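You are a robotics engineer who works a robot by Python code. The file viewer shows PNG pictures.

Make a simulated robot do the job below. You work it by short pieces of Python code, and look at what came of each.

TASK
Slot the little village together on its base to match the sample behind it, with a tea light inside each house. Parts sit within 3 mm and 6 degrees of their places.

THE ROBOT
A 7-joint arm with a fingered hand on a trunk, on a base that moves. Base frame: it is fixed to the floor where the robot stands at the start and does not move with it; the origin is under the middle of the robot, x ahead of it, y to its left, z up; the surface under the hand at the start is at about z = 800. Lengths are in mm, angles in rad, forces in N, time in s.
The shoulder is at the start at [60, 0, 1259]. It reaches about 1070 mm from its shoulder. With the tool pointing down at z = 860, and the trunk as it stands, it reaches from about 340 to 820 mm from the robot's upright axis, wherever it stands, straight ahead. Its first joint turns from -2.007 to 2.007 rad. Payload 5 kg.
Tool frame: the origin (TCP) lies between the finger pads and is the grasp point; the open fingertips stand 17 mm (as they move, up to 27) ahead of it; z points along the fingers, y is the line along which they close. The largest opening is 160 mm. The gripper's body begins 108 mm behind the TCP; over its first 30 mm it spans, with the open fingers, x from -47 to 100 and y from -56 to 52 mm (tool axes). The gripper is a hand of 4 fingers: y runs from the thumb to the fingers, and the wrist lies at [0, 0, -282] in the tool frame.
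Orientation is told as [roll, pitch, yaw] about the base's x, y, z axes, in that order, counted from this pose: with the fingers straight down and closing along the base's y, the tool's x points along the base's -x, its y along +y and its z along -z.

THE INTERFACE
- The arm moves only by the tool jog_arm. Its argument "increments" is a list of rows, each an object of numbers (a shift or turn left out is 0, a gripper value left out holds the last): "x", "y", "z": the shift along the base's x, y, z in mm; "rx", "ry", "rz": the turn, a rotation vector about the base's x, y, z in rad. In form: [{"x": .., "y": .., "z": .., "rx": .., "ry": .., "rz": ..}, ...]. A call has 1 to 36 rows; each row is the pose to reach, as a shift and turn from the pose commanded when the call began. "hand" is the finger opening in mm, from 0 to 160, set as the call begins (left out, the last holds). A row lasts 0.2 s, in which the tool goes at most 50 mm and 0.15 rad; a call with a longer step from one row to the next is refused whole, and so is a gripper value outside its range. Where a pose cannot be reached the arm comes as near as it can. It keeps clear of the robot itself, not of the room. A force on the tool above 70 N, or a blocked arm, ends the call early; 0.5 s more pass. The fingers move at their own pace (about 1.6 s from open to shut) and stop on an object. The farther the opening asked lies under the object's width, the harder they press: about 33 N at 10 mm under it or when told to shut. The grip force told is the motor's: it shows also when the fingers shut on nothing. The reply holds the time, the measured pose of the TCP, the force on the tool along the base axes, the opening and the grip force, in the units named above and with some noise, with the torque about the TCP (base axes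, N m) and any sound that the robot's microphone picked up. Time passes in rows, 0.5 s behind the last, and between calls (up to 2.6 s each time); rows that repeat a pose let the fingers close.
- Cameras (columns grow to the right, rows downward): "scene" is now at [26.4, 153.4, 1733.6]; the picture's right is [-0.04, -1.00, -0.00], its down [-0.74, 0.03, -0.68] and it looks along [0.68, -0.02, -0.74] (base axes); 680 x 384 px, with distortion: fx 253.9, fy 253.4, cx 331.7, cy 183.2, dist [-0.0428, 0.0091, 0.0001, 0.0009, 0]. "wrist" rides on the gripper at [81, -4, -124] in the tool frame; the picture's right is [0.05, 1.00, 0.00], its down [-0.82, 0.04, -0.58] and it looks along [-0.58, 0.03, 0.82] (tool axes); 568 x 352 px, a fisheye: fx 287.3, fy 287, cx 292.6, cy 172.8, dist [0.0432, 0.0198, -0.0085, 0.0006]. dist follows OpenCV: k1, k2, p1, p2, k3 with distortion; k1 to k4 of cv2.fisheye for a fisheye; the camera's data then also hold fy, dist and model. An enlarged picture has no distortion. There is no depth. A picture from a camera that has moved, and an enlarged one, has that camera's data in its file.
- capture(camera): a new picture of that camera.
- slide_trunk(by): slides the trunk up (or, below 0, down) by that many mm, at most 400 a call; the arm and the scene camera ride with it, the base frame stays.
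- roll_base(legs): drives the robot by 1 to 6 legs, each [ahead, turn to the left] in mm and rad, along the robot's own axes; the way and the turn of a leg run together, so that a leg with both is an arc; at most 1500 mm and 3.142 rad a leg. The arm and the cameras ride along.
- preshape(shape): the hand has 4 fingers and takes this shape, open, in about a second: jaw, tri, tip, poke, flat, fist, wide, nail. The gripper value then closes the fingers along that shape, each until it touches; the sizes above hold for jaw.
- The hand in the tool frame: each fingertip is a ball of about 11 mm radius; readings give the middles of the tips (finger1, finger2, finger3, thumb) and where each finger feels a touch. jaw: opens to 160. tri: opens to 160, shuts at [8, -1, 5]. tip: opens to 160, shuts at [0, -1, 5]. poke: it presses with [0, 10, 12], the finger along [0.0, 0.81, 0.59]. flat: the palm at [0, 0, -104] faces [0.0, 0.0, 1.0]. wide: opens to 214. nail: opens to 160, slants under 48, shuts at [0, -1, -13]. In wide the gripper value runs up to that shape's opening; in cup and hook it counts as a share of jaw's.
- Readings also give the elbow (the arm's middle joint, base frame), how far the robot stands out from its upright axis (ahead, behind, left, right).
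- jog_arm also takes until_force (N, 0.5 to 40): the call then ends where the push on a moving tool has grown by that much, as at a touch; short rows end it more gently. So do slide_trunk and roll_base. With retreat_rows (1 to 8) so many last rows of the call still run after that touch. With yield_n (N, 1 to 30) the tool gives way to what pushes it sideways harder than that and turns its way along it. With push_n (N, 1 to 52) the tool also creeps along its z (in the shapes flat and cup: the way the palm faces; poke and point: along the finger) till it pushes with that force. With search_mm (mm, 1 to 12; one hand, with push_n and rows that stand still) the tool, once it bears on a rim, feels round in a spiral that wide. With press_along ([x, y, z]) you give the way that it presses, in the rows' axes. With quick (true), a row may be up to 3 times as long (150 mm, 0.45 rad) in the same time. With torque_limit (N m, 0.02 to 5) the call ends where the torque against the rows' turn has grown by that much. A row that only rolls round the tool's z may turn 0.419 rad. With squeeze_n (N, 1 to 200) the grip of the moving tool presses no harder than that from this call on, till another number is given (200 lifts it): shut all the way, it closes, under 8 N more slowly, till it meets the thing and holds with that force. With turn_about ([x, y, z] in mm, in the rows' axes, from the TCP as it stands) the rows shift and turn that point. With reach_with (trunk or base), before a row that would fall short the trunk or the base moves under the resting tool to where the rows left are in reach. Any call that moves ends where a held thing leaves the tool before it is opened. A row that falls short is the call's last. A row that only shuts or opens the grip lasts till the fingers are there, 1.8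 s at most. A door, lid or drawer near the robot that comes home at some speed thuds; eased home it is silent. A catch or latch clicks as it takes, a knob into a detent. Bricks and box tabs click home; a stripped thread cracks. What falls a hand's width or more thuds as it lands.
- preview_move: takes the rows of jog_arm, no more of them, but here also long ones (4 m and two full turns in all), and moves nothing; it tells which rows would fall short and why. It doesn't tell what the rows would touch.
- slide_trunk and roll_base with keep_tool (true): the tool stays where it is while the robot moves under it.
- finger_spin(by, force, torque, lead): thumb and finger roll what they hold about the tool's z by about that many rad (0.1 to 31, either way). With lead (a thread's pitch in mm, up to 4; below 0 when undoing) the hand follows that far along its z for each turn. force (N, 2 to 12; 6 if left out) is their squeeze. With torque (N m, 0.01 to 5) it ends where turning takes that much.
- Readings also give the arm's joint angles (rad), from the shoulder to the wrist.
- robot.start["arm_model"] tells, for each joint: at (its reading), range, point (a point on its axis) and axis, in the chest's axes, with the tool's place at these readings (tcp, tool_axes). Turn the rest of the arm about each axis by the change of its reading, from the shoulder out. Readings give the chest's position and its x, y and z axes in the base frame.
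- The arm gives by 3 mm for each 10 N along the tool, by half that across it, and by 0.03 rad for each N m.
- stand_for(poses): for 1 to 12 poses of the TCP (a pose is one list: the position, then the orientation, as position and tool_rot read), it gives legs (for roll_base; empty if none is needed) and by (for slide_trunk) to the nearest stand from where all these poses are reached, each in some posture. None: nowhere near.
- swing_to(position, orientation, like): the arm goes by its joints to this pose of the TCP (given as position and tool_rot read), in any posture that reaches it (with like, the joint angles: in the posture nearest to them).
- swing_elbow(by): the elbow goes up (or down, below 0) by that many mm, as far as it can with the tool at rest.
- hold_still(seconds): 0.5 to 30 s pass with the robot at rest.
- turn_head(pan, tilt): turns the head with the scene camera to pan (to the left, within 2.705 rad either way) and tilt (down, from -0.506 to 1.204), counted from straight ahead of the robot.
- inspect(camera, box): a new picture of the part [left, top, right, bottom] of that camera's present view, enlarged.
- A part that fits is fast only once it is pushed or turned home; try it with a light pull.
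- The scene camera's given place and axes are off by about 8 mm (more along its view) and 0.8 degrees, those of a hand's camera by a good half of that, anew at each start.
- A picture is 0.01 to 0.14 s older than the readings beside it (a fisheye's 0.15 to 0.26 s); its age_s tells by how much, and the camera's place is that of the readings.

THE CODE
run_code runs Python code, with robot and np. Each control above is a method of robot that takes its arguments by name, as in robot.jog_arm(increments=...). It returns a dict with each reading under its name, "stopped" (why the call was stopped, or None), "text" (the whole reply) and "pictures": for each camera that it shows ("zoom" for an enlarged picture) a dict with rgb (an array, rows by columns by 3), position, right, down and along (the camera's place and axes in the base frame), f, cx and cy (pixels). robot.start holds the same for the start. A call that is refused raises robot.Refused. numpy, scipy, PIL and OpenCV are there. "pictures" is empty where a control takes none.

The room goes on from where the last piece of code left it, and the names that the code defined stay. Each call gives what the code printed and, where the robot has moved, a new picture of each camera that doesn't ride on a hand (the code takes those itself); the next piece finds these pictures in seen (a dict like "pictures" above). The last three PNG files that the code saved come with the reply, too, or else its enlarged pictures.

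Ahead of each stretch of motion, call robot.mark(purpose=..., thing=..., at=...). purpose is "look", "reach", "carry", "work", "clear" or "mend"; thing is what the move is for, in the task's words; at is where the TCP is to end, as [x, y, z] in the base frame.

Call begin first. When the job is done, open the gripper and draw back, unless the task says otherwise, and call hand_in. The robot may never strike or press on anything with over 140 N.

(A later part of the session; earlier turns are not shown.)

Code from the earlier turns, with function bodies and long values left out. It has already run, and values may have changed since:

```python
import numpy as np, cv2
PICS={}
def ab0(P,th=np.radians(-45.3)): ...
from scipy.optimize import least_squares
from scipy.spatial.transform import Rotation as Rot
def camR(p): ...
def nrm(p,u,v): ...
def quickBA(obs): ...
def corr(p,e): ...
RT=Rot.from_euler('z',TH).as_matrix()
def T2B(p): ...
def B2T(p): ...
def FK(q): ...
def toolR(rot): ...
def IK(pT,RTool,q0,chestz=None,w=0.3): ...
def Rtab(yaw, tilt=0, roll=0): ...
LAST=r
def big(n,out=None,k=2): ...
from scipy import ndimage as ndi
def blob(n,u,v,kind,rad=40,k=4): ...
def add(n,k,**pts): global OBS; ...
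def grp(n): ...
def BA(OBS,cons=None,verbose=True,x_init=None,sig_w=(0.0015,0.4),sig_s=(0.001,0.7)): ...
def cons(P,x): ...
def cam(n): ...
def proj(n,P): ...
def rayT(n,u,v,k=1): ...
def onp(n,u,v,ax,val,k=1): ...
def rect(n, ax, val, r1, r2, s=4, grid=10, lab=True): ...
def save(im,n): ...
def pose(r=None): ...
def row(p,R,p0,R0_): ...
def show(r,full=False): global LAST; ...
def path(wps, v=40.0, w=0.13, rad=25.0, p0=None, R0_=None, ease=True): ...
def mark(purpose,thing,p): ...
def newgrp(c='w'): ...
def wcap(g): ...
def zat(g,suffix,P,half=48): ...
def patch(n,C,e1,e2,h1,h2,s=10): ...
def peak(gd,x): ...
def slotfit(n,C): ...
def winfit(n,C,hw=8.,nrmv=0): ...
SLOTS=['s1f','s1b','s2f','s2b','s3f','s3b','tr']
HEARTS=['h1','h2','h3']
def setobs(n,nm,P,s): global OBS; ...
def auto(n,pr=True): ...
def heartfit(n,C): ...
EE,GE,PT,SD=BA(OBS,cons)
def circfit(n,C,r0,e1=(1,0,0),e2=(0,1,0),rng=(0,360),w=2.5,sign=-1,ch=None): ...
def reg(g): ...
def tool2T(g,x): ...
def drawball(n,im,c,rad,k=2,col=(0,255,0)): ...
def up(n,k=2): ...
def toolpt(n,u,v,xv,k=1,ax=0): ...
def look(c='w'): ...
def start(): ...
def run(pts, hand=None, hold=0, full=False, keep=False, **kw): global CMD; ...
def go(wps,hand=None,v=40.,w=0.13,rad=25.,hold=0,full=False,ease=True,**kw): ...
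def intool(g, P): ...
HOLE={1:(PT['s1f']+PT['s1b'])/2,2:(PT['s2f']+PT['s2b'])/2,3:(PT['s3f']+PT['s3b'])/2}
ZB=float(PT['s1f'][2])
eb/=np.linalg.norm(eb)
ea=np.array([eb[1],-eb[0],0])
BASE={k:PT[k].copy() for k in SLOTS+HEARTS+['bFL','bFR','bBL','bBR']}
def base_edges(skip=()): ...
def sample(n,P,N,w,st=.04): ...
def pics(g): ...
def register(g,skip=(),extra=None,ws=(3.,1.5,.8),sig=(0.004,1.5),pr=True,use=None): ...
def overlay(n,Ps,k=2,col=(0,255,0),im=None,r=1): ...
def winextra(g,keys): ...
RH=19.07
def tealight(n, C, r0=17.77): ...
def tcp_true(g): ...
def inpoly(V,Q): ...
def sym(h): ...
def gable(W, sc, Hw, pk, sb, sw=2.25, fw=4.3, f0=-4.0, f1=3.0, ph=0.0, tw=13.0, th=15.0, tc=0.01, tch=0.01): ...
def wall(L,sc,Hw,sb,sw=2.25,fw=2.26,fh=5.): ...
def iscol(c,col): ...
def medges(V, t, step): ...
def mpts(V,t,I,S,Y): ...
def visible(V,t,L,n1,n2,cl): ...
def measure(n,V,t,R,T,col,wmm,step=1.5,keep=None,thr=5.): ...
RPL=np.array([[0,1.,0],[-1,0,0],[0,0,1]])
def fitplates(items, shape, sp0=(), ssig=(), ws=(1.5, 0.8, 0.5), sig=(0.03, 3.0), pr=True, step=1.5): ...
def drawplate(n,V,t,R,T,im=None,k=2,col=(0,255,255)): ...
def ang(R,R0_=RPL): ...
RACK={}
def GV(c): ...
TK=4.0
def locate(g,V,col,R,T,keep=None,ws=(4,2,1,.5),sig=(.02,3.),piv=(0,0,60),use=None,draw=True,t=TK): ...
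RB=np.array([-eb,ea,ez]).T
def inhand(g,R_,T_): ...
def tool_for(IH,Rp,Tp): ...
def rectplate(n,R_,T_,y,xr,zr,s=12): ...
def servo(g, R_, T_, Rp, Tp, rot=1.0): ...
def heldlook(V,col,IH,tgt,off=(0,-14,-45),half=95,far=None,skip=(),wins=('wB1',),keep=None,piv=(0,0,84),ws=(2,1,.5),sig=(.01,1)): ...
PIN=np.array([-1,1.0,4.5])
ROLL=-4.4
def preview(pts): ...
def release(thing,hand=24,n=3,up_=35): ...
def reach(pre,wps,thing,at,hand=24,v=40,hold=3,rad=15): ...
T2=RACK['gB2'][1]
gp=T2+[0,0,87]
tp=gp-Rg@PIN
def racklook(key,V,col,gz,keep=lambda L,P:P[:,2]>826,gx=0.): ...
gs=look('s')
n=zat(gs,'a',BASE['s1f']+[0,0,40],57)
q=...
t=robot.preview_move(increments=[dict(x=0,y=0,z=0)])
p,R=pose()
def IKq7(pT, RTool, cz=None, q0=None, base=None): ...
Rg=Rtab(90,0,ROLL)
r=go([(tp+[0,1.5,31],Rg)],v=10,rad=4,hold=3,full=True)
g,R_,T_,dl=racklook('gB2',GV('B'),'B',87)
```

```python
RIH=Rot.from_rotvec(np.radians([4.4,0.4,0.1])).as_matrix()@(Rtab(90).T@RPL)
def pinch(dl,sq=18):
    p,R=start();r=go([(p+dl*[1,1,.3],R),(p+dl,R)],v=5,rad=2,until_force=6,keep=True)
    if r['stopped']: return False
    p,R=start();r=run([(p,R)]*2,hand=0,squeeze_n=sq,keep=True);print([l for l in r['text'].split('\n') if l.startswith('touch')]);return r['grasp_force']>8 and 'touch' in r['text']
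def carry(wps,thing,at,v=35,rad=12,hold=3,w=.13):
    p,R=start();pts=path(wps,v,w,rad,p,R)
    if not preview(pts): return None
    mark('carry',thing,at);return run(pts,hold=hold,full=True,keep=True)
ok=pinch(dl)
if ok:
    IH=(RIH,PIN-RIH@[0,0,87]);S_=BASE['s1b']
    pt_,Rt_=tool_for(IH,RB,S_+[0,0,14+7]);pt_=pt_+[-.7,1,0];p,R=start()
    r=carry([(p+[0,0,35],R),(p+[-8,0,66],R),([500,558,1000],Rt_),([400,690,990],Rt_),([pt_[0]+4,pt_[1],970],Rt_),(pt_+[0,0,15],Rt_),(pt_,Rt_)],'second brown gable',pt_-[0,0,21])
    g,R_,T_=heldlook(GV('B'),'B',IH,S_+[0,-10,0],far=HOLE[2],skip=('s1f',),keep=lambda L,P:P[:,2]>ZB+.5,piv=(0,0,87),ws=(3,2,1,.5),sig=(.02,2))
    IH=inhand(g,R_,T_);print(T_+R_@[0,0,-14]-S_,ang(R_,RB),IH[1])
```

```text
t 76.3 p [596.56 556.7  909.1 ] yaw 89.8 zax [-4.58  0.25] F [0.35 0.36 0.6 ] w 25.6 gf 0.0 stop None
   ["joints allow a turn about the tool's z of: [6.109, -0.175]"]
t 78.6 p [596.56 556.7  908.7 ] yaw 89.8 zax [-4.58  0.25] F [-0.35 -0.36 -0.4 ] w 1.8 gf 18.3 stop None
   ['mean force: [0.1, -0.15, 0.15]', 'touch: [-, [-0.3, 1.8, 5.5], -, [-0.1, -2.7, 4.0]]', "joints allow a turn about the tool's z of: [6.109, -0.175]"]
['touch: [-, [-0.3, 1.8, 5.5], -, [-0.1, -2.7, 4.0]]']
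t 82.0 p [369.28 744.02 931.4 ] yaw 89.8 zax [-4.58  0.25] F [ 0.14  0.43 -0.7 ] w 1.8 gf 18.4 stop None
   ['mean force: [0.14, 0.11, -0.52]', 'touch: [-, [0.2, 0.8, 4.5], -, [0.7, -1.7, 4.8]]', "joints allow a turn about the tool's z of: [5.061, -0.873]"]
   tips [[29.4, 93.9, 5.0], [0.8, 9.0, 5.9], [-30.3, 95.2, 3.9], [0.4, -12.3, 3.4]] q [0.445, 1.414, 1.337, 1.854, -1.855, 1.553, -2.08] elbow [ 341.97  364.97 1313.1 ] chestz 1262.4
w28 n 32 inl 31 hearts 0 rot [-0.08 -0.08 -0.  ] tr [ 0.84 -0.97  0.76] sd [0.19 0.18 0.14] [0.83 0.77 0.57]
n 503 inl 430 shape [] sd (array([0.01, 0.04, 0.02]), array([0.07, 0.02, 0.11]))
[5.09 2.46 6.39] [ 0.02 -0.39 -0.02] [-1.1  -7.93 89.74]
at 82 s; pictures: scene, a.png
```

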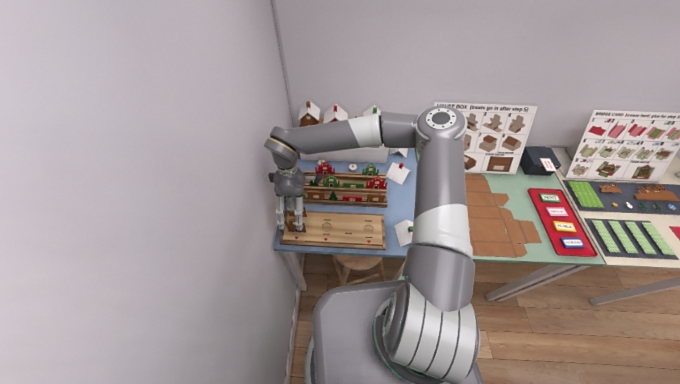

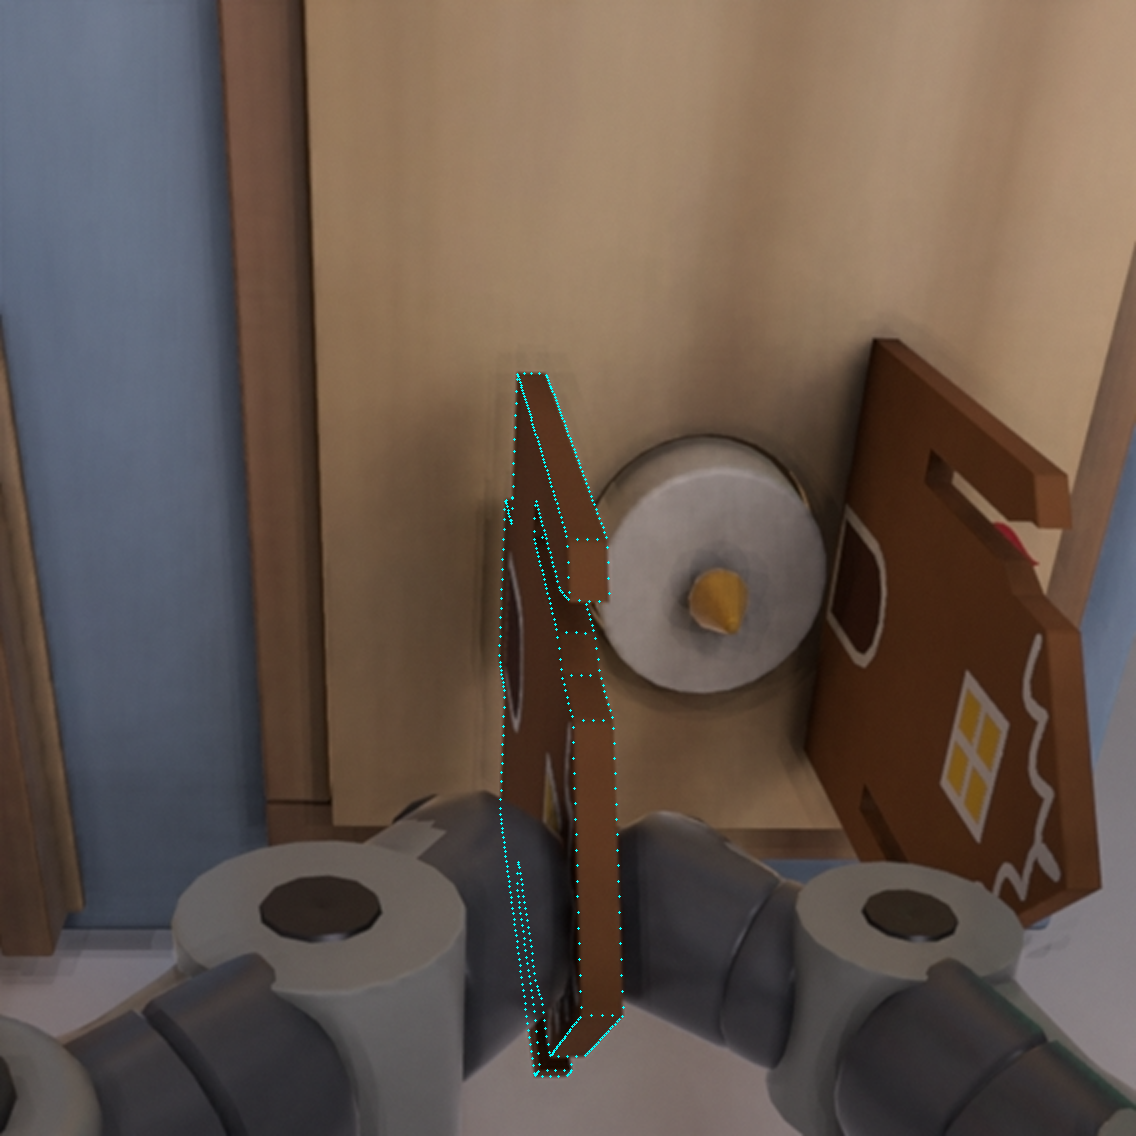

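```python
PLACED={'gB1':(GV('B'),'B',RB.copy(),BASE['s1f']+[0.05,0.2,0])}
OUT=dict(back=60.,front=-60.,left=50.,right=-320.)
def base_edges(skip=()):
    E=[]
    for k in SLOTS:
        if k in skip: continue
        for sg in(-1,1):
            for x in np.arange(-12,12.1,1.5): E.append((BASE[k]+x*eb+sg*2.14*ea,sg*ea,1.))
            for y in(-1.2,-.6,0,.6,1.2): E.append((BASE[k]+sg*13.29*eb+y*ea,sg*eb,1.5))
    for k in HOLE:
        if k in skip: continue
        for th in np.radians(np.arange(0,360,5)):
            nn=np.cos(th)*ea+np.sin(th)*eb;E.append((HOLE[k]+RH*nn,nn,.5))
    if 'out' not in skip:
        for y in np.arange(-316,48,3.):
            E.append((HOLE[1]+OUT['back']*ea+y*eb,-ea,.6));E.append((HOLE[1]+OUT['front']*ea+y*eb,ea,.6))
        for x in np.arange(-57,58,2.):
            E.append((HOLE[1]+x*ea+OUT['left']*eb,-eb,.6));E.append((HOLE[1]+x*ea+OUT['right']*eb,eb,.6))
    return E
def boardmeas(n,P,N,w):
    im,s,ok,ppm=sample(n,P,N,w+1.2);M=[];m=np.abs(s)<=w;idx=np.clip(np.nonzero(m)[0]+22,0,len(s)-1)
    for i in np.nonzero(ok&(ppm>1.2))[0]:
        o=im[i][idx];good=(o[:,0]>70)&(o[:,1]>.68*o[:,0])&(o[:,1]<.9*o[:,0])&(o[:,2]<.74*o[:,0])&(o[:,2]>.42*o[:,0])&(o[:,0]>.8*im[i][:,0].max())
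        gl=np.gradient(ndi.gaussian_filter1d(im[i].sum(1),1.5))[m]*good
        if gl.max()<1.2*min(1,ppm[i]/6): continue
        e,q=peak(gl,s[m]);j=np.argmin(np.abs(s-e));ins=im[i][max(j-14,0)]
        if ins[2]>.75*ins[0] or ins[1]>ins[0] or ins[1]<.4*ins[0] or ins[0]>.92*im[i][min(j+20,len(s)-1),0]: continue
        M.append((i,e,min(1,ppm[i]/6)))
    return M
# calibrate the outer edges in the survey pictures
E=base_edges(SLOTS+[1,2,3]);P=np.array([e[0] for e in E]);N=np.array([e[1] for e in E])
for n in('s4_a','s4_a2','s3_a','w3_b','w21_a','w21_c'):
    M=boardmeas(n,P,N,1.2);o={}
    for i,e,_ in M: o.setdefault(tuple(np.round(N[i][:2]).astype(int).tolist()),[]).append(e)
    print(n,{k:(len(v),round(float(np.median(v)),2)) for k,v in o.items()})
def register(g,skip=(),extra=None,ws=(3.,1.5,.7),sig=(0.004,1.5),pr=True,use=None,plates=None,init=None):
    E=base_edges(skip);P=np.array([e[0] for e in E]);N=np.array([e[1] for e in E]);Wt=np.array([e[2] for e in E]);use=use or pics(g)
    GE[g]=np.zeros(6) if init is None else init.copy();e0=EE[6:12] if g[0]=='w' else EE[:6];Rs=RT.T@camR(PICS[g]);ts=B2T(PICS[g]['position']);hs=[]
    for w in ws:
        hs=[]
        for n in use:
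            for k in HEARTS:
                f=heartfit(n,BASE[k])
                if f is not None: hs.append((nrm(PICS[n],*proj(n,f[0])),BASE[k]))
        M=[(nrm(PICS[n],*proj(n,P[i]+e*N[i])),i,q) for n in use for i,e,q in boardmeas(n,P,N,w)]
        PM=[]
        for k in (PLACED if plates is None else plates):
            V,col,R_,T_=PLACED[k]
            for n in use:
                m=measure(n,V,TK,R_,T_,col,w,2.5,lambda L,P_:(P_[:,2]>ZB+.5)&(L[:,2]<45))
                if m: PM.append((n,mpts(V,TK,*m[1:4])@R_.T+T_,m[4],m[5],m[6]))
        if len(M)<5: print('too few');return
        C=np.array([m[0] for m in M]);I=np.array([m[1] for m in M]);W_=np.array([m[2] for m in M])*Wt[I]
        rob=(lambda r:np.sign(r)*np.sqrt(np.log1p(r**2))) if w<2 else (lambda r:np.sign(r)*np.sqrt(np.log1p(r**2/9)))
        def res(x):
            e=e0+x;R=Rs@Rot.from_rotvec(e[:3]).as_matrix();t=ts+Rs@e[3:];D=C@R.T;Q=t+D*((ZB-t[2])/D[:,2])[:,None]
            out=[rob(((Q-P[I])*N[I]).sum(1)*W_/0.15),x[:3]/sig[0],x[3:]/sig[1]]
            for c,Hp in hs: dd=R@c;out.append(((t+dd*(ZB-t[2])/dd[2])-Hp)[:2]/0.08)
            for c,Hp,sg in (extra or []): dd=R@c;v=Hp-t;out.append((v-dd*(v@dd))/sg)
            for n,Pp,uv,nn,wt in PM:
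                c=(Pp-t)@R;p=PICS[n];out.append(.3*rob((((c[:,:2]/c[:,2:])*p['f']+[p['cx'],p['cy']]-uv)*nn).sum(1)*wt*c[:,2]/p['f']/.2))
            return np.concatenate(out)
        s_=least_squares(res,GE[g],x_scale=[.003]*3+[1]*3);GE[g]=s_.x
    rr=np.abs(s_.fun[:len(M)]);cov=np.linalg.inv(s_.jac.T@s_.jac)
    if pr: print(g,'n',len(M),'inl',int((rr<1).sum()),'pl',sum(len(m[1]) for m in PM),'hearts',len(hs),'rot',np.degrees(Rs@GE[g][:3]),'tr',Rs@GE[g][3:],'sd',np.degrees(np.sqrt(np.diag(cov))[:3]),np.sqrt(np.diag(cov))[3:])
register('w28',skip=('s1f',),extra=winextra('w28',['wB1']))
pt,Rt=tcp_true('w28');R_,T_=Rt@IH[0],pt+Rt@IH[1];print(T_+R_@[0,0,-14]-S_,ang(R_,RB))
im=overlay('w28_a',[e[0] for e in base_edges()]);drawplate('w28_a',GV('B'),TK,*PLACED['gB1'][2:],im=im);save(im,'a');save(overlay('w28_c',[e[0] for e in base_edges()],1),'b')
```

```text
s4_a {(-1, 0): (108, -0.06), (1, 0): (107, -0.1), (0, -1): (58, 0.03)}
s4_a2 {(-1, 0): (59, -0.08), (1, 0): (57, 0.07), (0, 1): (58, 0.13)}
s3_a {(-1, 0): (122, -0.02), (1, 0): (122, -0.06), (0, -1): (58, -0.0), (0, 1): (58, 0.27)}
w3_b {(-1, 0): (28, -0.12), (1, 0): (20, 0.06), (0, 1): (57, 0.17)}
w21_a {(1, 0): (42, -0.15), (-1, 0): (13, -0.1), (0, -1): (29, 0.12)}
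w21_c {(-1, 0): (34, -0.05), (1, 0): (23, -0.03)}
w28 n 184 inl 182 pl 140 hearts 0 rot [-0.03  0.05  0.06] tr [ 1.16 -0.95 -0.15] sd [0.11 0.11 0.07] [0.55 0.49 0.19]
[4.78 2.67 5.59] [ 0.07 -0.25  0.04]
at 82 s; pictures: a.png, b.png
```

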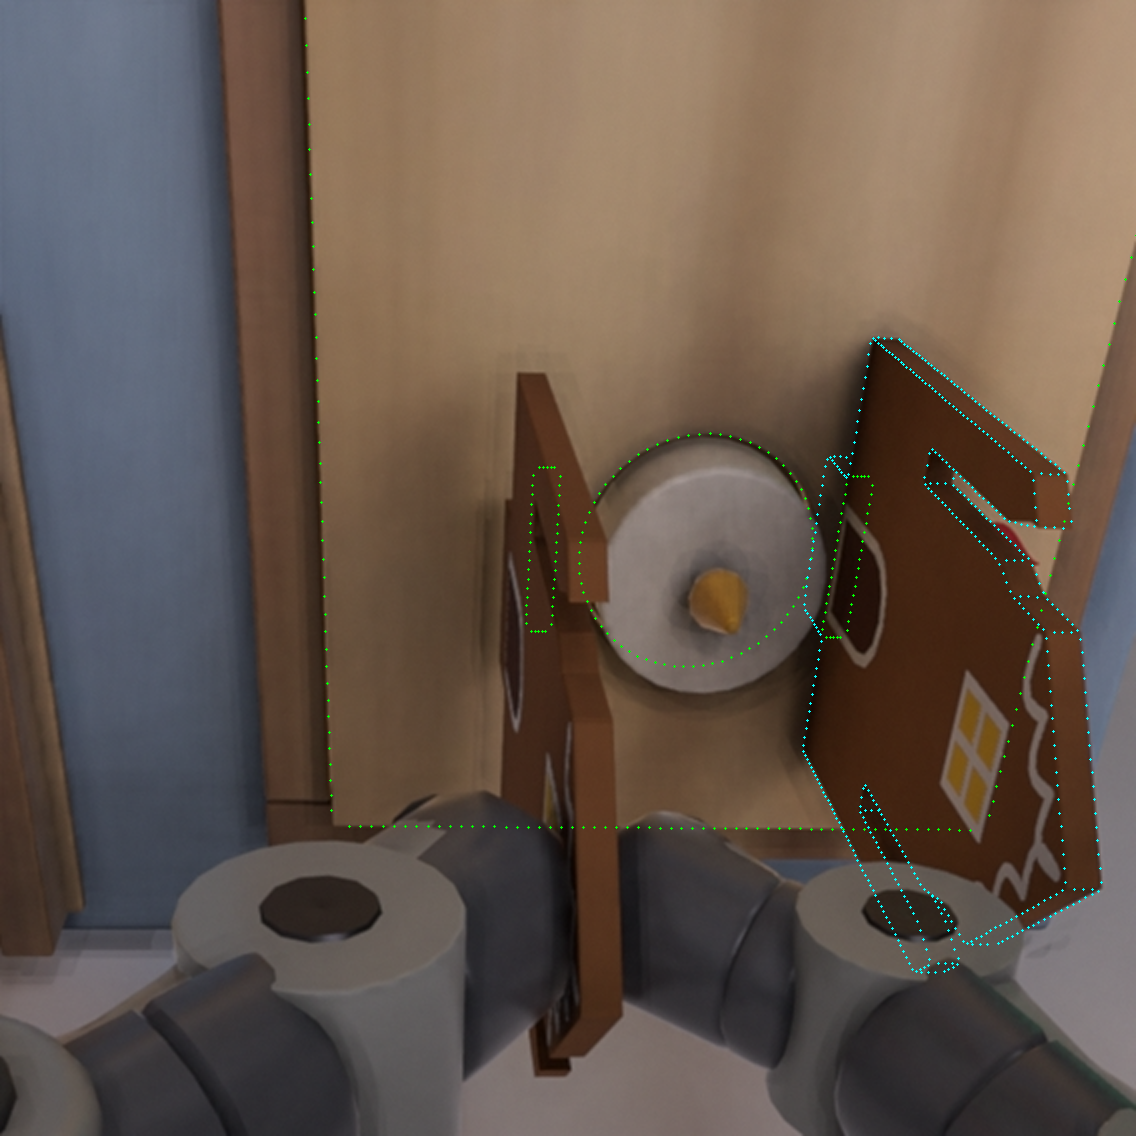

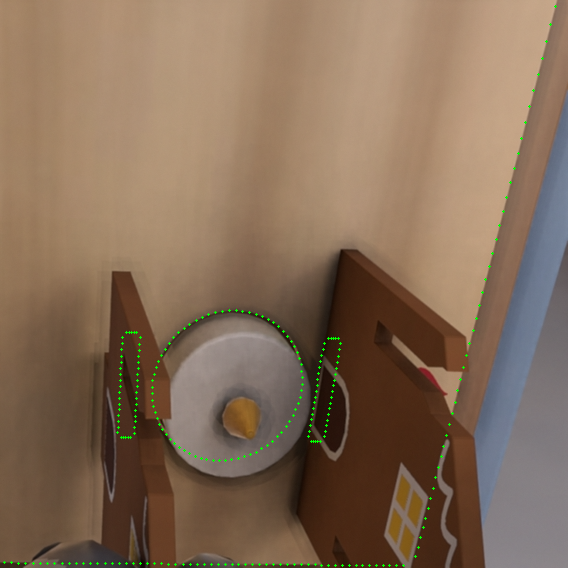

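```python
OUT.update(back=60.05,front=-60.05,right=-319.85)
def seat_tab(V,col,S_,R_,T_,thing,skip,gz,wins=('wB1',),far=None,off=(0,-14,-45)):
    global IH
    kp=lambda L,P:P[:,2]>ZB+.5
    for it in range(3):
        e=T_+R_@[0,0,-14]-S_;p,R=start()
        if it>0 and abs(e[0])<.9 and abs(e[1])<1.6: break
        q=p-e+[0,0,1.6];mid=q*[1,1,0]+[0,0,(p[2]+q[2])/2]
        go([(mid,R),(q,R)],v=3,ease=False,hold=3,keep=True)
        g,R_,T_=heldlook(V,col,IH,S_+[0,-10,0],off=off,skip=skip,wins=wins,far=far,keep=kp,piv=(0,0,gz));IH=inhand(g,R_,T_);print('tab',T_+R_@[0,0,-14]-S_,ang(R_,RB))
    e=T_+R_@[0,0,-14]-S_;p,R=start();q=p-e*[1,1,0];h=e[2]-1.6
    mark('work',thing+' into its slot',q-[0,0,e[2]+14])
    r=run([(q,R)]+[(q-[0,0,z+h],R) for z in(.7,1.6,2.8,4.5,7,10,13,15,16.5,18,19)],until_force=6,keep=True)
    g,R_,T_=heldlook(V,col,IH,S_+[0,-10,0],off=off,skip=skip,wins=wins,far=far,keep=kp,piv=(0,0,gz));print('seat',T_-S_,ang(R_,RB),inhand(g,R_,T_)[1]-IH[1]);return g,R_,T_
g,R_,T_=seat_tab(GV('B'),'B',S_,R_,T_,'second brown gable',('s1f','s1b'),87)
```

```text
t 83.3 p [364.76 742.56 927.5 ] yaw 89.8 zax [-4.58  0.25] F [ 0.07  0.5  -0.8 ] w 1.8 gf 18.5 stop None
   ['mean force: [0.04, 0.53, -0.28]', 'touch: [-, [0.0, 1.0, 4.5], -, [0.9, -2.0, 3.8]]', "joints allow a turn about the tool's z of: [5.061, -0.873]"]
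w29 n 122 inl 121 pl 71 hearts 0 rot [-0.07 -0.04 -0.02] tr [ 1.58 -1.69  1.9 ] sd [0.15 0.13 0.08] [0.61 0.62 0.23]
n 507 inl 448 shape [] sd (array([0.01, 0.03, 0.02]), array([0.06, 0.02, 0.1 ]))
tab [-0.4  -0.87  3.09] [-0.1  -0.48  0.02]
t 86.5 p [363.85 742.06 910.6 ] yaw 89.8 zax [-4.58  0.25] F [-0.5   0.49  1.1 ] w 1.9 gf 17.9 stop stopped in row 12: the force on the tool changed by as much as was asked; the commanded pose now lies on the row's line, as far along as the tool got
   ['touch: [-, [0.5, 2.0, 4.9], -, [0.2, -1.5, 4.0]]', "joints allow a turn about the tool's z of: [4.712, -0.873]", "stopped in row 12: the force on the tool changed by as much as was asked; the commanded pose now lies on the row's line, as far along as the tool got"]
w30 n 100 inl 100 pl 52 hearts 0 rot [-0.04 -0.1  -0.03] tr [ 0.89 -0.18  0.77] sd [0.17 0.13 0.09] [0.6  0.65 0.25]
n 440 inl 415 shape [] sd (array([0.03, 0.06, 0.04]), array([0.05, 0.02, 0.1 ]))
seat [-0.19 -0.27 -0.04] [-0.2  -1.18 -0.12] [ 0.01 -0.86 -0.37]
at 86 s; pictures: scene, a.png
```

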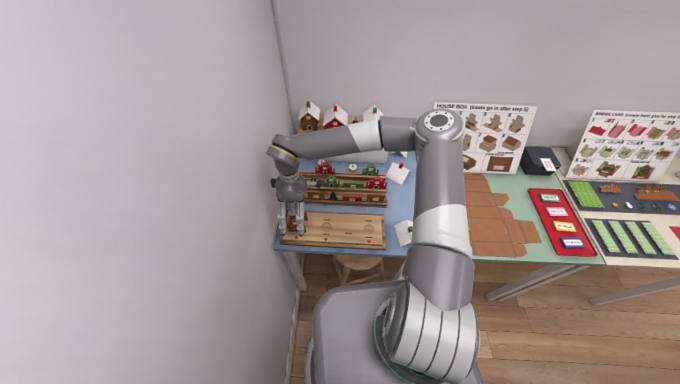

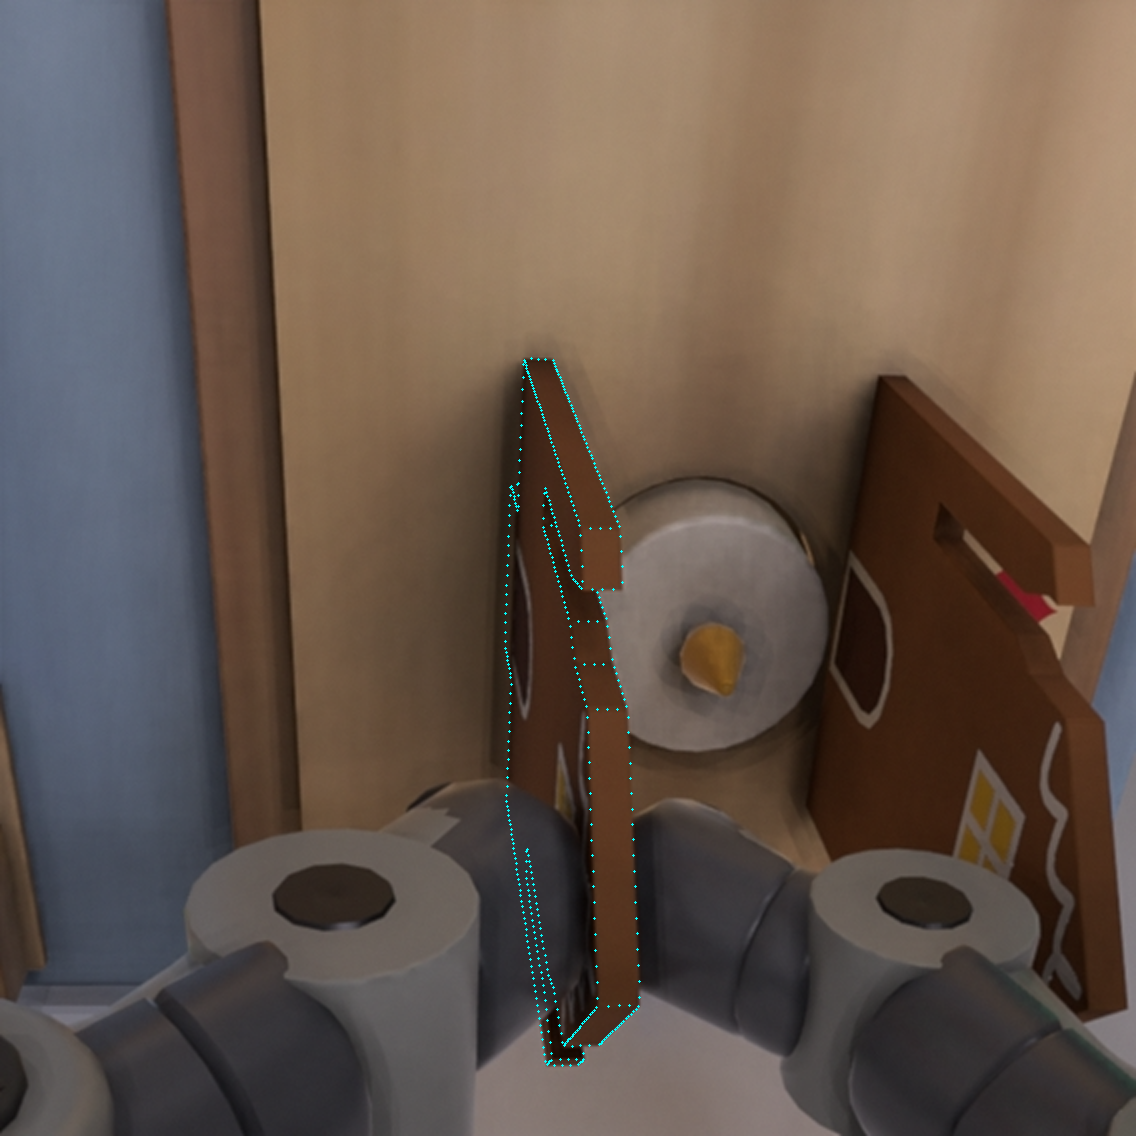

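```python
def straighten(R_,gz):
    # shift the pinch so that the seated plate stands plumb
    top=R_@[0,0,gz];nrm_=R_[:,1]*[1,1,0];dv=-(top@nrm_)*nrm_;p,R=start()
    if np.linalg.norm(dv)>.7: run([(p+dv*.5,R),(p+dv*.9,R)],keep=True)
def letgo(thing,hand=13,lift=28,n=2):
    p,R=start();mark('clear',thing,p+[0,0,lift])
    run([(p,R)]*n,hand=hand,keep=True)
    return p,R
straighten(R_,87)
p,R=letgo('second brown gable')
Rg=Rtab(90,0,ROLL);gp=RACK['gR1'][1]+[0,0,71];tp=gp-Rg@PIN
r=go([(p+[0,0,30],R)],v=15,rad=5,keep=False)
r=reach(None,[(p+[10,-3,48],R),([560,662,950],Rg),(tp+[0,0,36],Rg)],'red gable',tp)
g,R_,T_,dl=racklook('gR1',GV('R'),'R',71)
def checkplaced(items,skip,look_at,half=57,out='b'):
    gs=look('s');n=zat(gs,'a',look_at,half);zat(gs,'b',HOLE[3] if look_at[1]>600 else HOLE[1],57);register(gs,skip=skip,plates=[],pr=False);im=None
    for k,V,col,R0_,T0 in items:
        q=locate(gs,V,col,R0_,T0,keep=lambda L,P:P[:,2]>ZB-.2,draw=False,ws=(1.5,.8,.5),sig=(.02,.005,.005,1,.15,.3),piv=(0,0,0));print(k,q[1]-T0,ang(q[0],R0_));im=drawplate(n,V,TK,*q,im=im);PLACED[k]=(V,col,q[0],q[1]*[1,1,0]+[0,0,ZB])
    save(im,out)
checkplaced([('gB2',GV('B'),'B',RB,BASE['s1b'])],('s1f','s1b',1),HOLE[1]+[0,-30,40],40)
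```

```text
t 87.0 p [364.49 741.71 910.3 ] yaw 89.8 zax [-4.58  0.36] F [-1.15  1.69  2.4 ] w 1.9 gf 17.9 stop None
   ['touch: [-, [0.2, 2.0, 4.7], -, [0.5, -2.1, 4.3]]', "joints allow a turn about the tool's z of: [4.712, -0.873]"]
t 88.5 p [366.26 741.8  910.7 ] yaw 89.8 zax [-4.58  0.25] F [-0.    0.57 -0.4 ] w 12.7 gf 0.1 stop None
   ['mean force: [0.34, 0.54, 0.99]', "joints allow a turn about the tool's z of: [4.712, -0.873]"]
t 89.5 p [365.13 740.8  941.  ] yaw 89.8 zax [-4.46  0.24] F [-0.35 -0.36 -0.4 ] w 12.9 gf 0.0 stop None
   ["joints allow a turn about the tool's z of: [5.411, -0.873]"]
t 91.7 p [597.95 657.12 925.2 ] yaw 89.8 zax [-4.58  0.25] F [ 0.92 -0.2   0.1 ] w 24.7 gf 0.1 stop None
   ['mean force: [0.29, -0.11, -0.32]', "joints allow a turn about the tool's z of: [5.934, -0.175]"]
   tips [[30.3, 123.0, -13.4], [0.0, 23.2, 6.1], [-30.8, 125.5, -15.1], [0.7, -24.2, 4.2]] q [0.387, 1.433, 1.215, 1.162, -1.712, 1.62, -2.765] elbow [ 345.72  388.9  1300.6 ] chestz 1260.4
n 292 inl 236 shape [] sd (array([0.03, 0.08, 0.02]), array([0.07, 0.03, 0.14]))
w31 rack shift [-1.97  2.89 -0.07] [-0.16 -0.15 -0.37] move [ -0.71   1.64 -33.28]
n 331 inl 315 shape [] sd (array([0.05, 0.05, 0.07]), array([0.05, 0.1 , 0.21]))
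gB2 [-0.05 -0.28 -0.07] [-0.04 -0.03 -0.01]
at 92 s; pictures: scene, a.png, b.png
```

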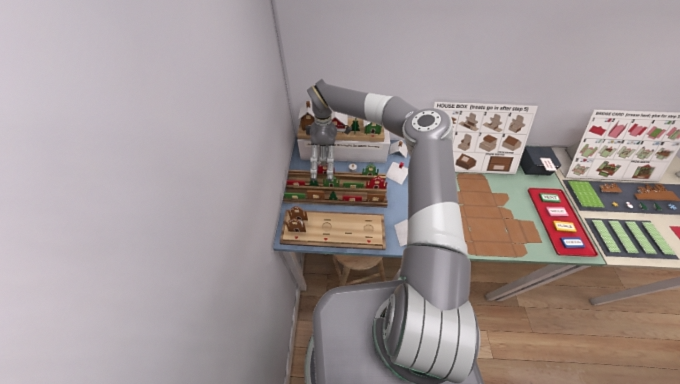

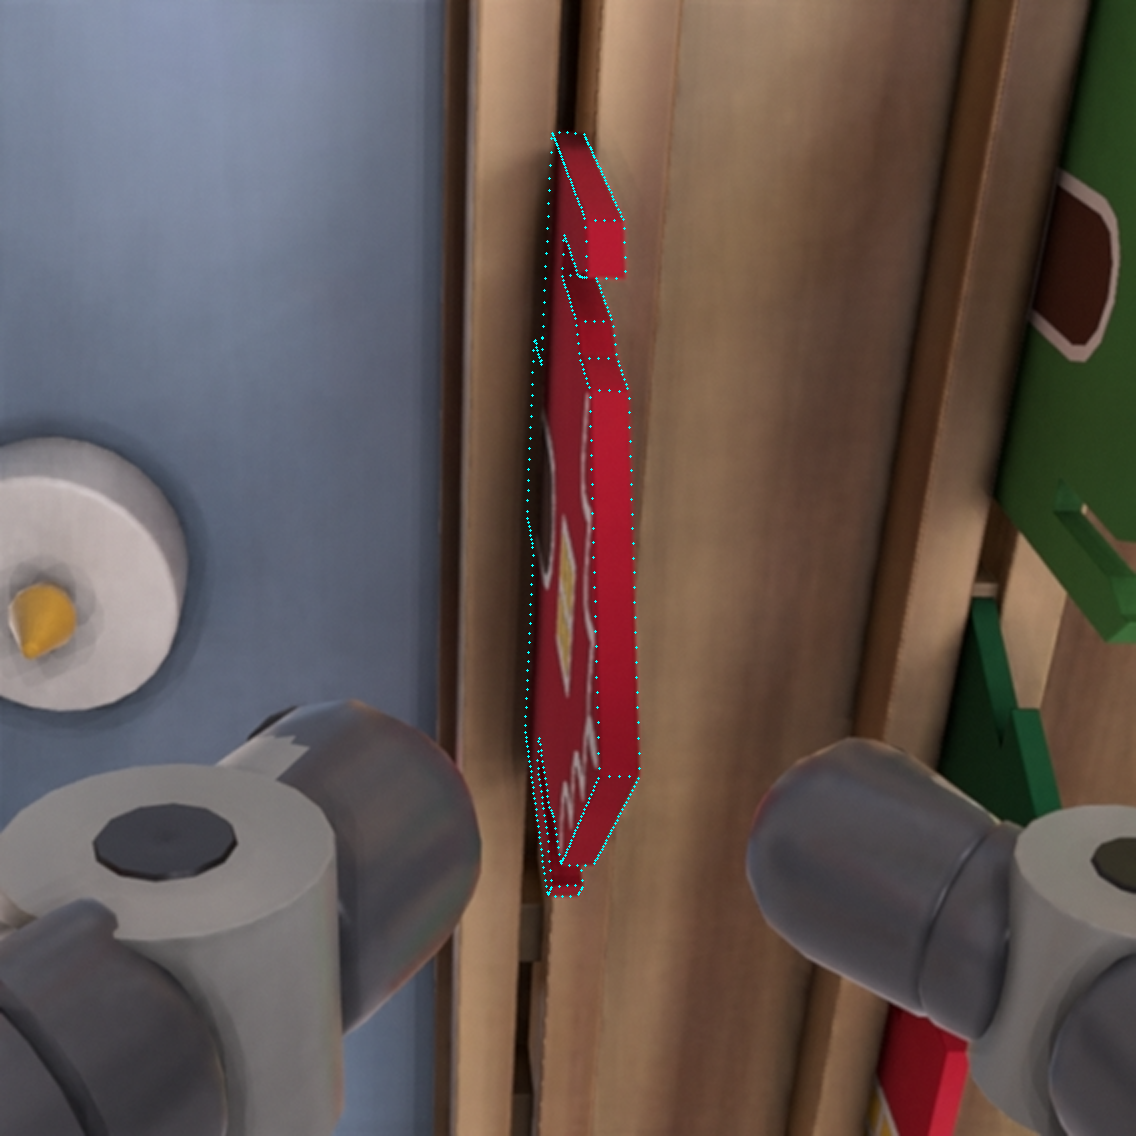

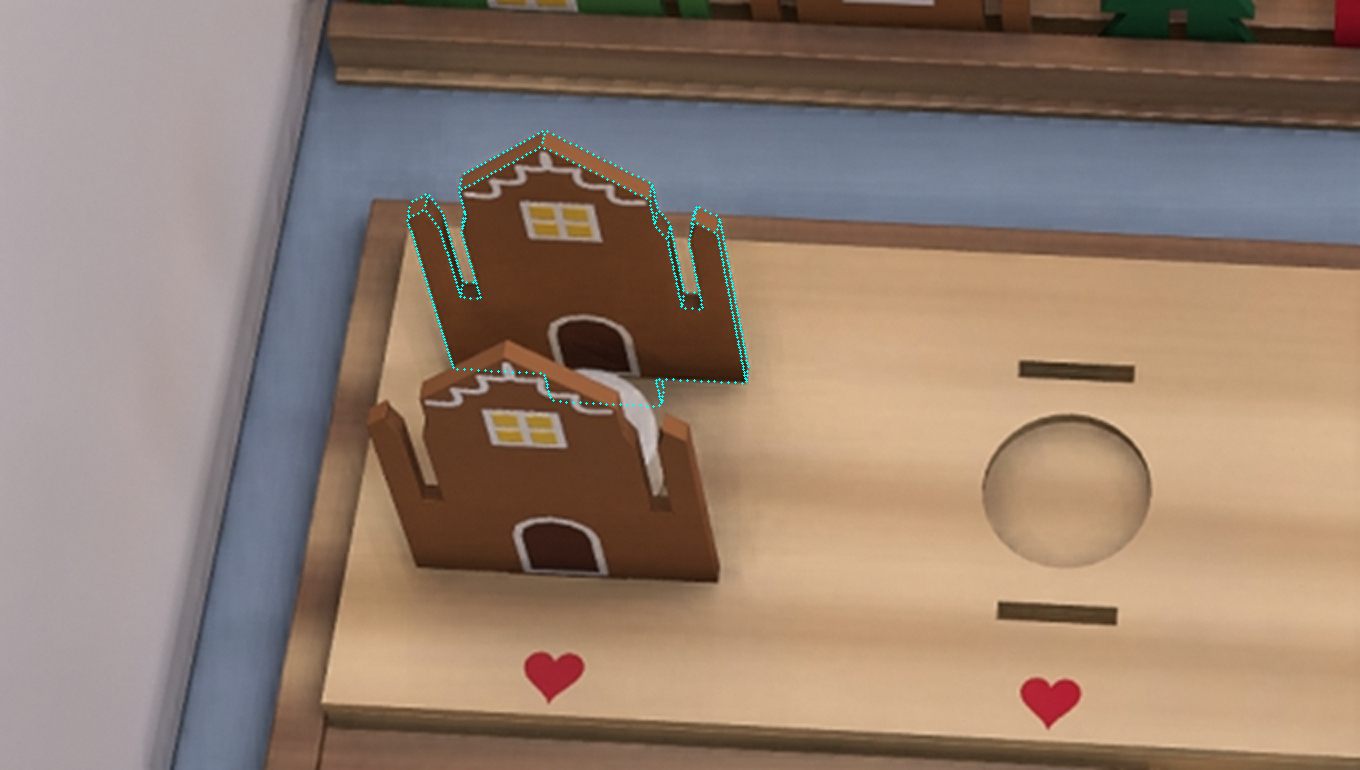

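```python
def gable_job(dl,key,c,slot,gz,wps_fn,skip,wins,thing,far,Rp=None):
    global IH,g,R_,T_,S_
    if not pinch(dl): print('NO GRIP');return False
    IH=(RIHc,PIN*[1,.3,1]-RIHc@[0,0,gz]);S_=BASE[slot]
    pt_,Rt_=tool_for(IH,RB,S_+[0,0,14+6]);p,R=start();off=(p-pose()[0])*0+[-1.5,0,0];pt_=pt_+off
    r=carry(wps_fn(p,R,pt_,Rt_)+[(pt_+[0,0,15],Rt_),(pt_,Rt_)],thing,pt_-[0,0,20])
    if r is None or r['stopped'] or 'out of reach' in r['text']: return False
    g,R_,T_=heldlook(GV(c),c,IH,S_+[0,-10,0],off=(0,-16,-gz*.5),far=far,skip=skip,wins=wins,keep=lambda L,P:P[:,2]>ZB+.5,piv=(0,0,gz),ws=(3,2,1,.5),sig=(.02,2))
    IH=inhand(g,R_,T_);e=T_+R_@[0,0,-14]-S_;print('hover',e,ang(R_,RB),IH[1])
    return np.abs(ang(R_,RB)).max()<1.3 and np.abs(e[:2]).max()<7
RIHc=RIH
ok=gable_job(dl,'gR1','R','s2f',71,lambda p,R,pt_,Rt_:[(p+[0,0,40],R),([585,655,1006],R),([505,650,1006],Rt_),([pt_[0]+10,pt_[1],965],Rt_)],('s1f','s1b',1,'s2f'),('wB1',),'red gable',HOLE[2]+[0,-30,0])
if ok: g,R_,T_=seat_tab(GV('R'),'R',S_,R_,T_,'red gable',('s1f','s1b',1,'s2f'),71,off=(0,-16,-35))
```

```text
t 93.7 p [597.94 657.83 894.6 ] yaw 89.8 zax [-4.58  0.25] F [1.2  0.22 0.  ] w 24.7 gf 0.1 stop None
   ["joints allow a turn about the tool's z of: [5.934, -0.175]"]
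t 95.4 p [597.66 657.97 894.7 ] yaw 89.8 zax [-4.58  0.25] F [-0.71  0.28  0.2 ] w 0.7 gf 18.1 stop None
   ['mean force: [0.04, 0.09, 0.18]', 'touch: [-, [0.1, 2.1, 5.1], -, [-0.1, -2.0, 3.5]]', "joints allow a turn about the tool's z of: [5.934, -0.175]"]
['touch: [-, [0.1, 2.1, 5.1], -, [-0.1, -2.0, 3.5]]']
t 99.0 p [310.25 628.73 917.7 ] yaw 90.4 zax [-4.3   0.37] F [-0.57 -0.    0.1 ] w 0.6 gf 18.3 stop None
   ['mean force: [0.24, -0.02, -0.58]', 'touch: [-, [-0.2, 1.5, 4.6], -, [0.5, -2.2, 3.9]]', "joints allow a turn about the tool's z of: [3.84, -1.047]"]
   tips [[29.9, 94.6, 4.4], [0.3, 10.3, 6.2], [-30.0, 94.0, 5.3], [0.0, -11.2, 2.9]] q [0.747, 1.367, 1.292, 2.211, -1.906, 1.447, -1.997] elbow [ 298.86  256.75 1331.7 ] chestz 1264.1
w33 n 440 inl 440 pl 6 hearts 0 rot [-0.07  0.07  0.07] tr [ 2.19 -1.11  0.29] sd [0.13 0.08 0.06] [0.39 0.51 0.16]
n 494 inl 415 shape [] sd (array([0.01, 0.04, 0.02]), array([0.05, 0.02, 0.09]))
hover [-0.22 -4.94  7.44] [-0.02 -0.4   0.59] [-0.28 -5.74 75.55]
t 100.3 p [310.61 635.38 912.9 ] yaw 90.4 zax [-4.3   0.37] F [-0.64  0.91 -0.4 ] w 0.6 gf 18.8 stop None
   ['mean force: [0.15, -0.33, -0.3]', 'touch: [-, [-0.2, 2.3, 4.5], -, [0.3, -1.4, 4.0]]', "joints allow a turn about the tool's z of: [3.84, -1.047]"]
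w34 n 242 inl 242 pl 6 hearts 2 rot [ 0.03 -0.05  0.07] tr [ 1.94 -1.22  0.05] sd [0.15 0.11 0.06] [0.49 0.59 0.2 ]
n 468 inl 389 shape [] sd (array([0.01, 0.04, 0.02]), array([0.04, 0.02, 0.09]))
tab [0.98 1.7  2.6 ] [-0.   -0.36  0.53]
t 101.2 p [309.01 632.61 912.5 ] yaw 90.4 zax [-4.3   0.37] F [-0.28 -0.    0.6 ] w 0.6 gf 17.4 stop None
   ['mean force: [-0.16, -0.17, -0.36]', 'touch: [-, [-0.8, 1.7, 4.9], -, [0.1, -1.6, 4.2]]', "joints allow a turn about the tool's z of: [3.665, -1.047]"]
w35 n 250 inl 250 pl 6 hearts 0 rot [-0.05 -0.02  0.14] tr [ 1.44 -1.46  1.15] sd [0.15 0.1  0.07] [0.48 0.59 0.19]
n 462 inl 374 shape [] sd (array([0.01, 0.04, 0.02]), array([0.04, 0.02, 0.08]))
tab [-0.3  -0.78  1.4 ] [-0.   -0.41  0.6 ]
t 104.3 p [309.78 634.1  895.6 ] yaw 90.4 zax [-4.3   0.37] F [ 0.07 -0.07  2.5 ] w 0.8 gf 17.7 stop stopped in row 12: the force on the tool changed by as much as was asked; the commanded pose now lies on the row's line, as far along as the tool got
   ['touch: [-, [-0.3, 2.8, 4.8], -, [0.0, -1.7, 3.8]]', "joints allow a turn about the tool's z of: [3.491, -1.047]", "stopped in row 12: the force on the tool changed by as much as was asked; the commanded pose now lies on the row's line, as far along as the tool got"]
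w36 n 238 inl 238 pl 5 hearts 2 rot [-0.1   0.04  0.02] tr [ 1.59 -2.8   0.64] sd [0.15 0.1  0.05] [0.41 0.55 0.16]
n 389 inl 338 shape [] sd (array([0.03, 0.06, 0.03]), array([0.04, 0.02, 0.09]))
seat [ 0.07  0.12 -0.37] [-0.18 -0.38  0.36] [ 0.18  0.17 -0.25]
at 104 s; pictures: scene, a.png
```

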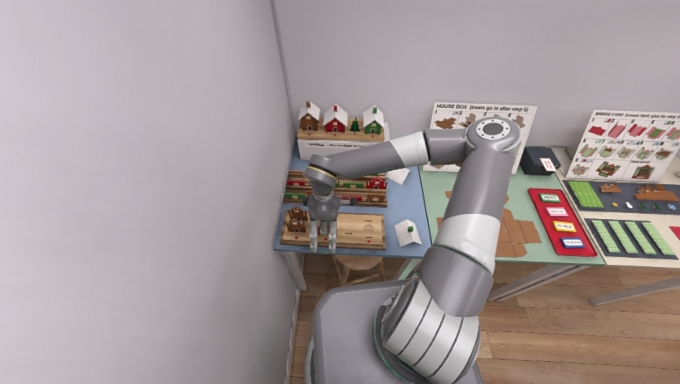

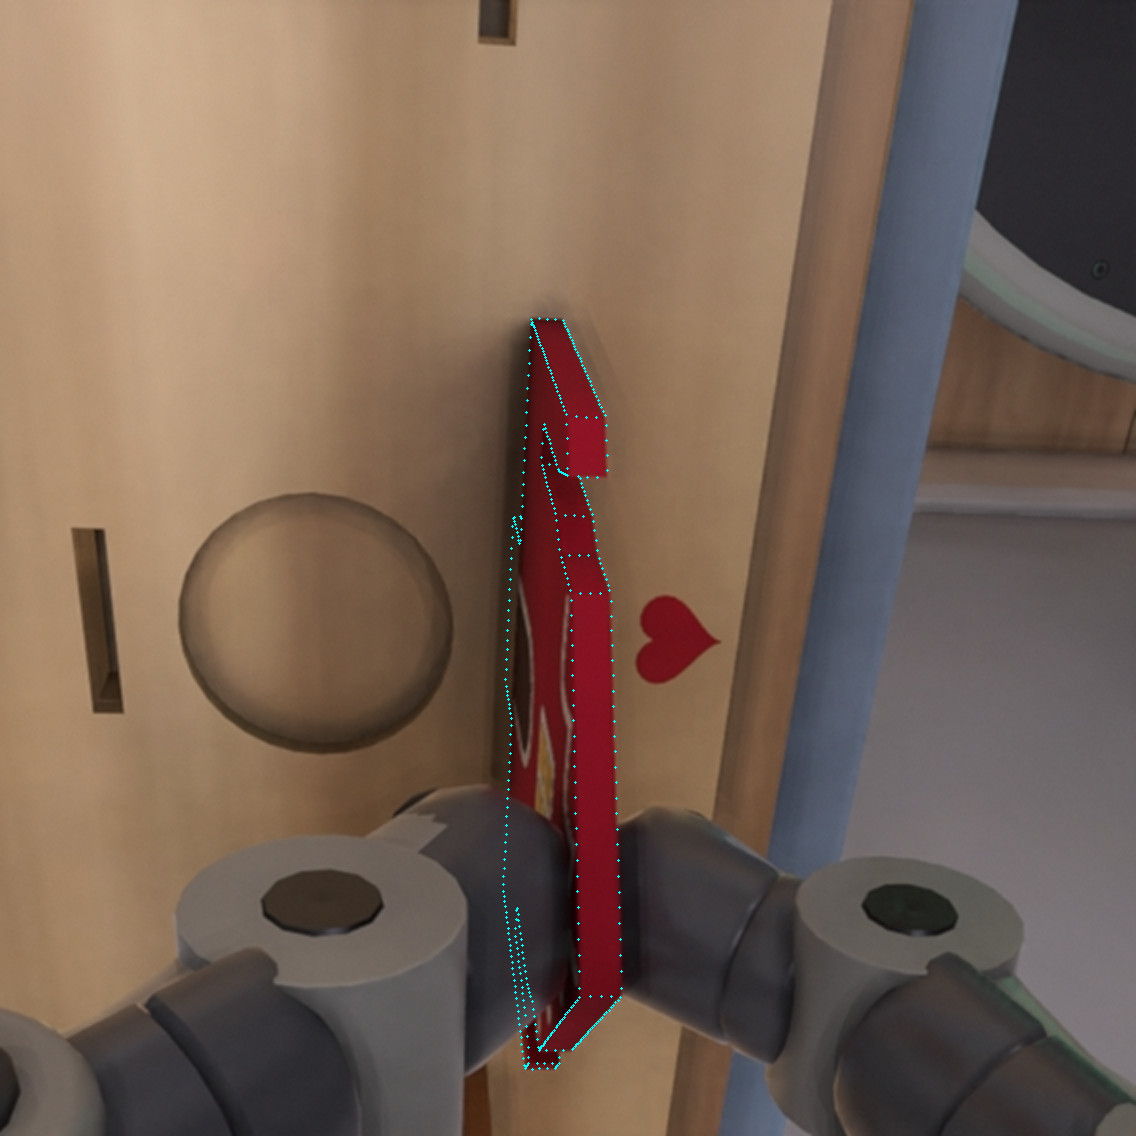

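```python
PLACED['gR1']=(GV('R'),'R',RB.copy(),BASE['s2f']+[0,.1,0])
print('closed f2 PIP',toolpt('w21',850,410,12,2),toolpt('w21',898,420,12,2),'thumb PIP',toolpt('w21',355,382,14,2),toolpt('w21',289,395,14,2))
print('hold f1 PIP',toolpt('w21',1043,323,41,2),'DIP',toolpt('w21',993,241,40,2),'open f1',toolpt('w16',1080,341,41,2),toolpt('w16',1075,273,40,2))
print('w24: f2',toolpt('w16',881,416,12,2),toolpt('w16',767,314,11,2),'thumb',toolpt('w16',307,390,14,2),toolpt('w16',459,307,13,2))
gs=look('s');n=zat(gs,'a',[660,600,830],57);zat(gs,'b',HOLE[3],57);register(gs,skip=('s1f','s1b',1,'s2f'),plates=[]);big(n,'a')
for k in('fl1','fl2'): print(k,circfit(n,[PT[k][0],PT[k][1],816.6],17.8,w=3))
print('TL2 wrist',tealight('w27_a',[648,535,816.6])[0]-[-1.58,1.64,-.28])
save(rect(n,2,799.5,(380,830),(560,720),3),'b')
print(PT['boxT'],PT['boxB'])
save(rect('s4_c',0,703,(380,830),(900,1100),3),'c')
```

```text
closed f2 PIP [ 12.    46.23 -49.65] [ 12.    56.15 -52.56] thumb PIP [ 14.   -49.91 -49.27] [ 14.   -61.85 -54.3 ]
hold f1 PIP [ 41.    72.17 -60.24] DIP [ 40.    88.38 -21.29] open f1 [ 41.    75.79 -65.68] [ 40.   103.14 -35.06]
w24: f2 [ 12.    51.56 -51.84] [ 11.    37.11 -14.2 ] thumb [ 14.   -58.64 -52.97] [ 13.   -35.37 -20.5 ]
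s137 n 383 inl 383 pl 0 hearts 2 rot [-0.02 -0.06  0.05] tr [-0.69  0.18 -0.67] sd [0.07 0.07 0.03] [1.29 1.2  0.5 ]
fl1 (array([664.98, 677.55, 816.6 ]), np.float64(19.805142591345096), np.float64(0.5545205274285436))
fl2 (array([647.88, 535.79, 816.6 ]), np.float64(17.854329396634057), np.float64(0.5049999654480164))
TL2 wrist [648.63 534.46 817.15]
[691.77 382.3  927.34] [691.47 381.88 800.49]
at 104 s; pictures: a.png, b.png, c.png
```

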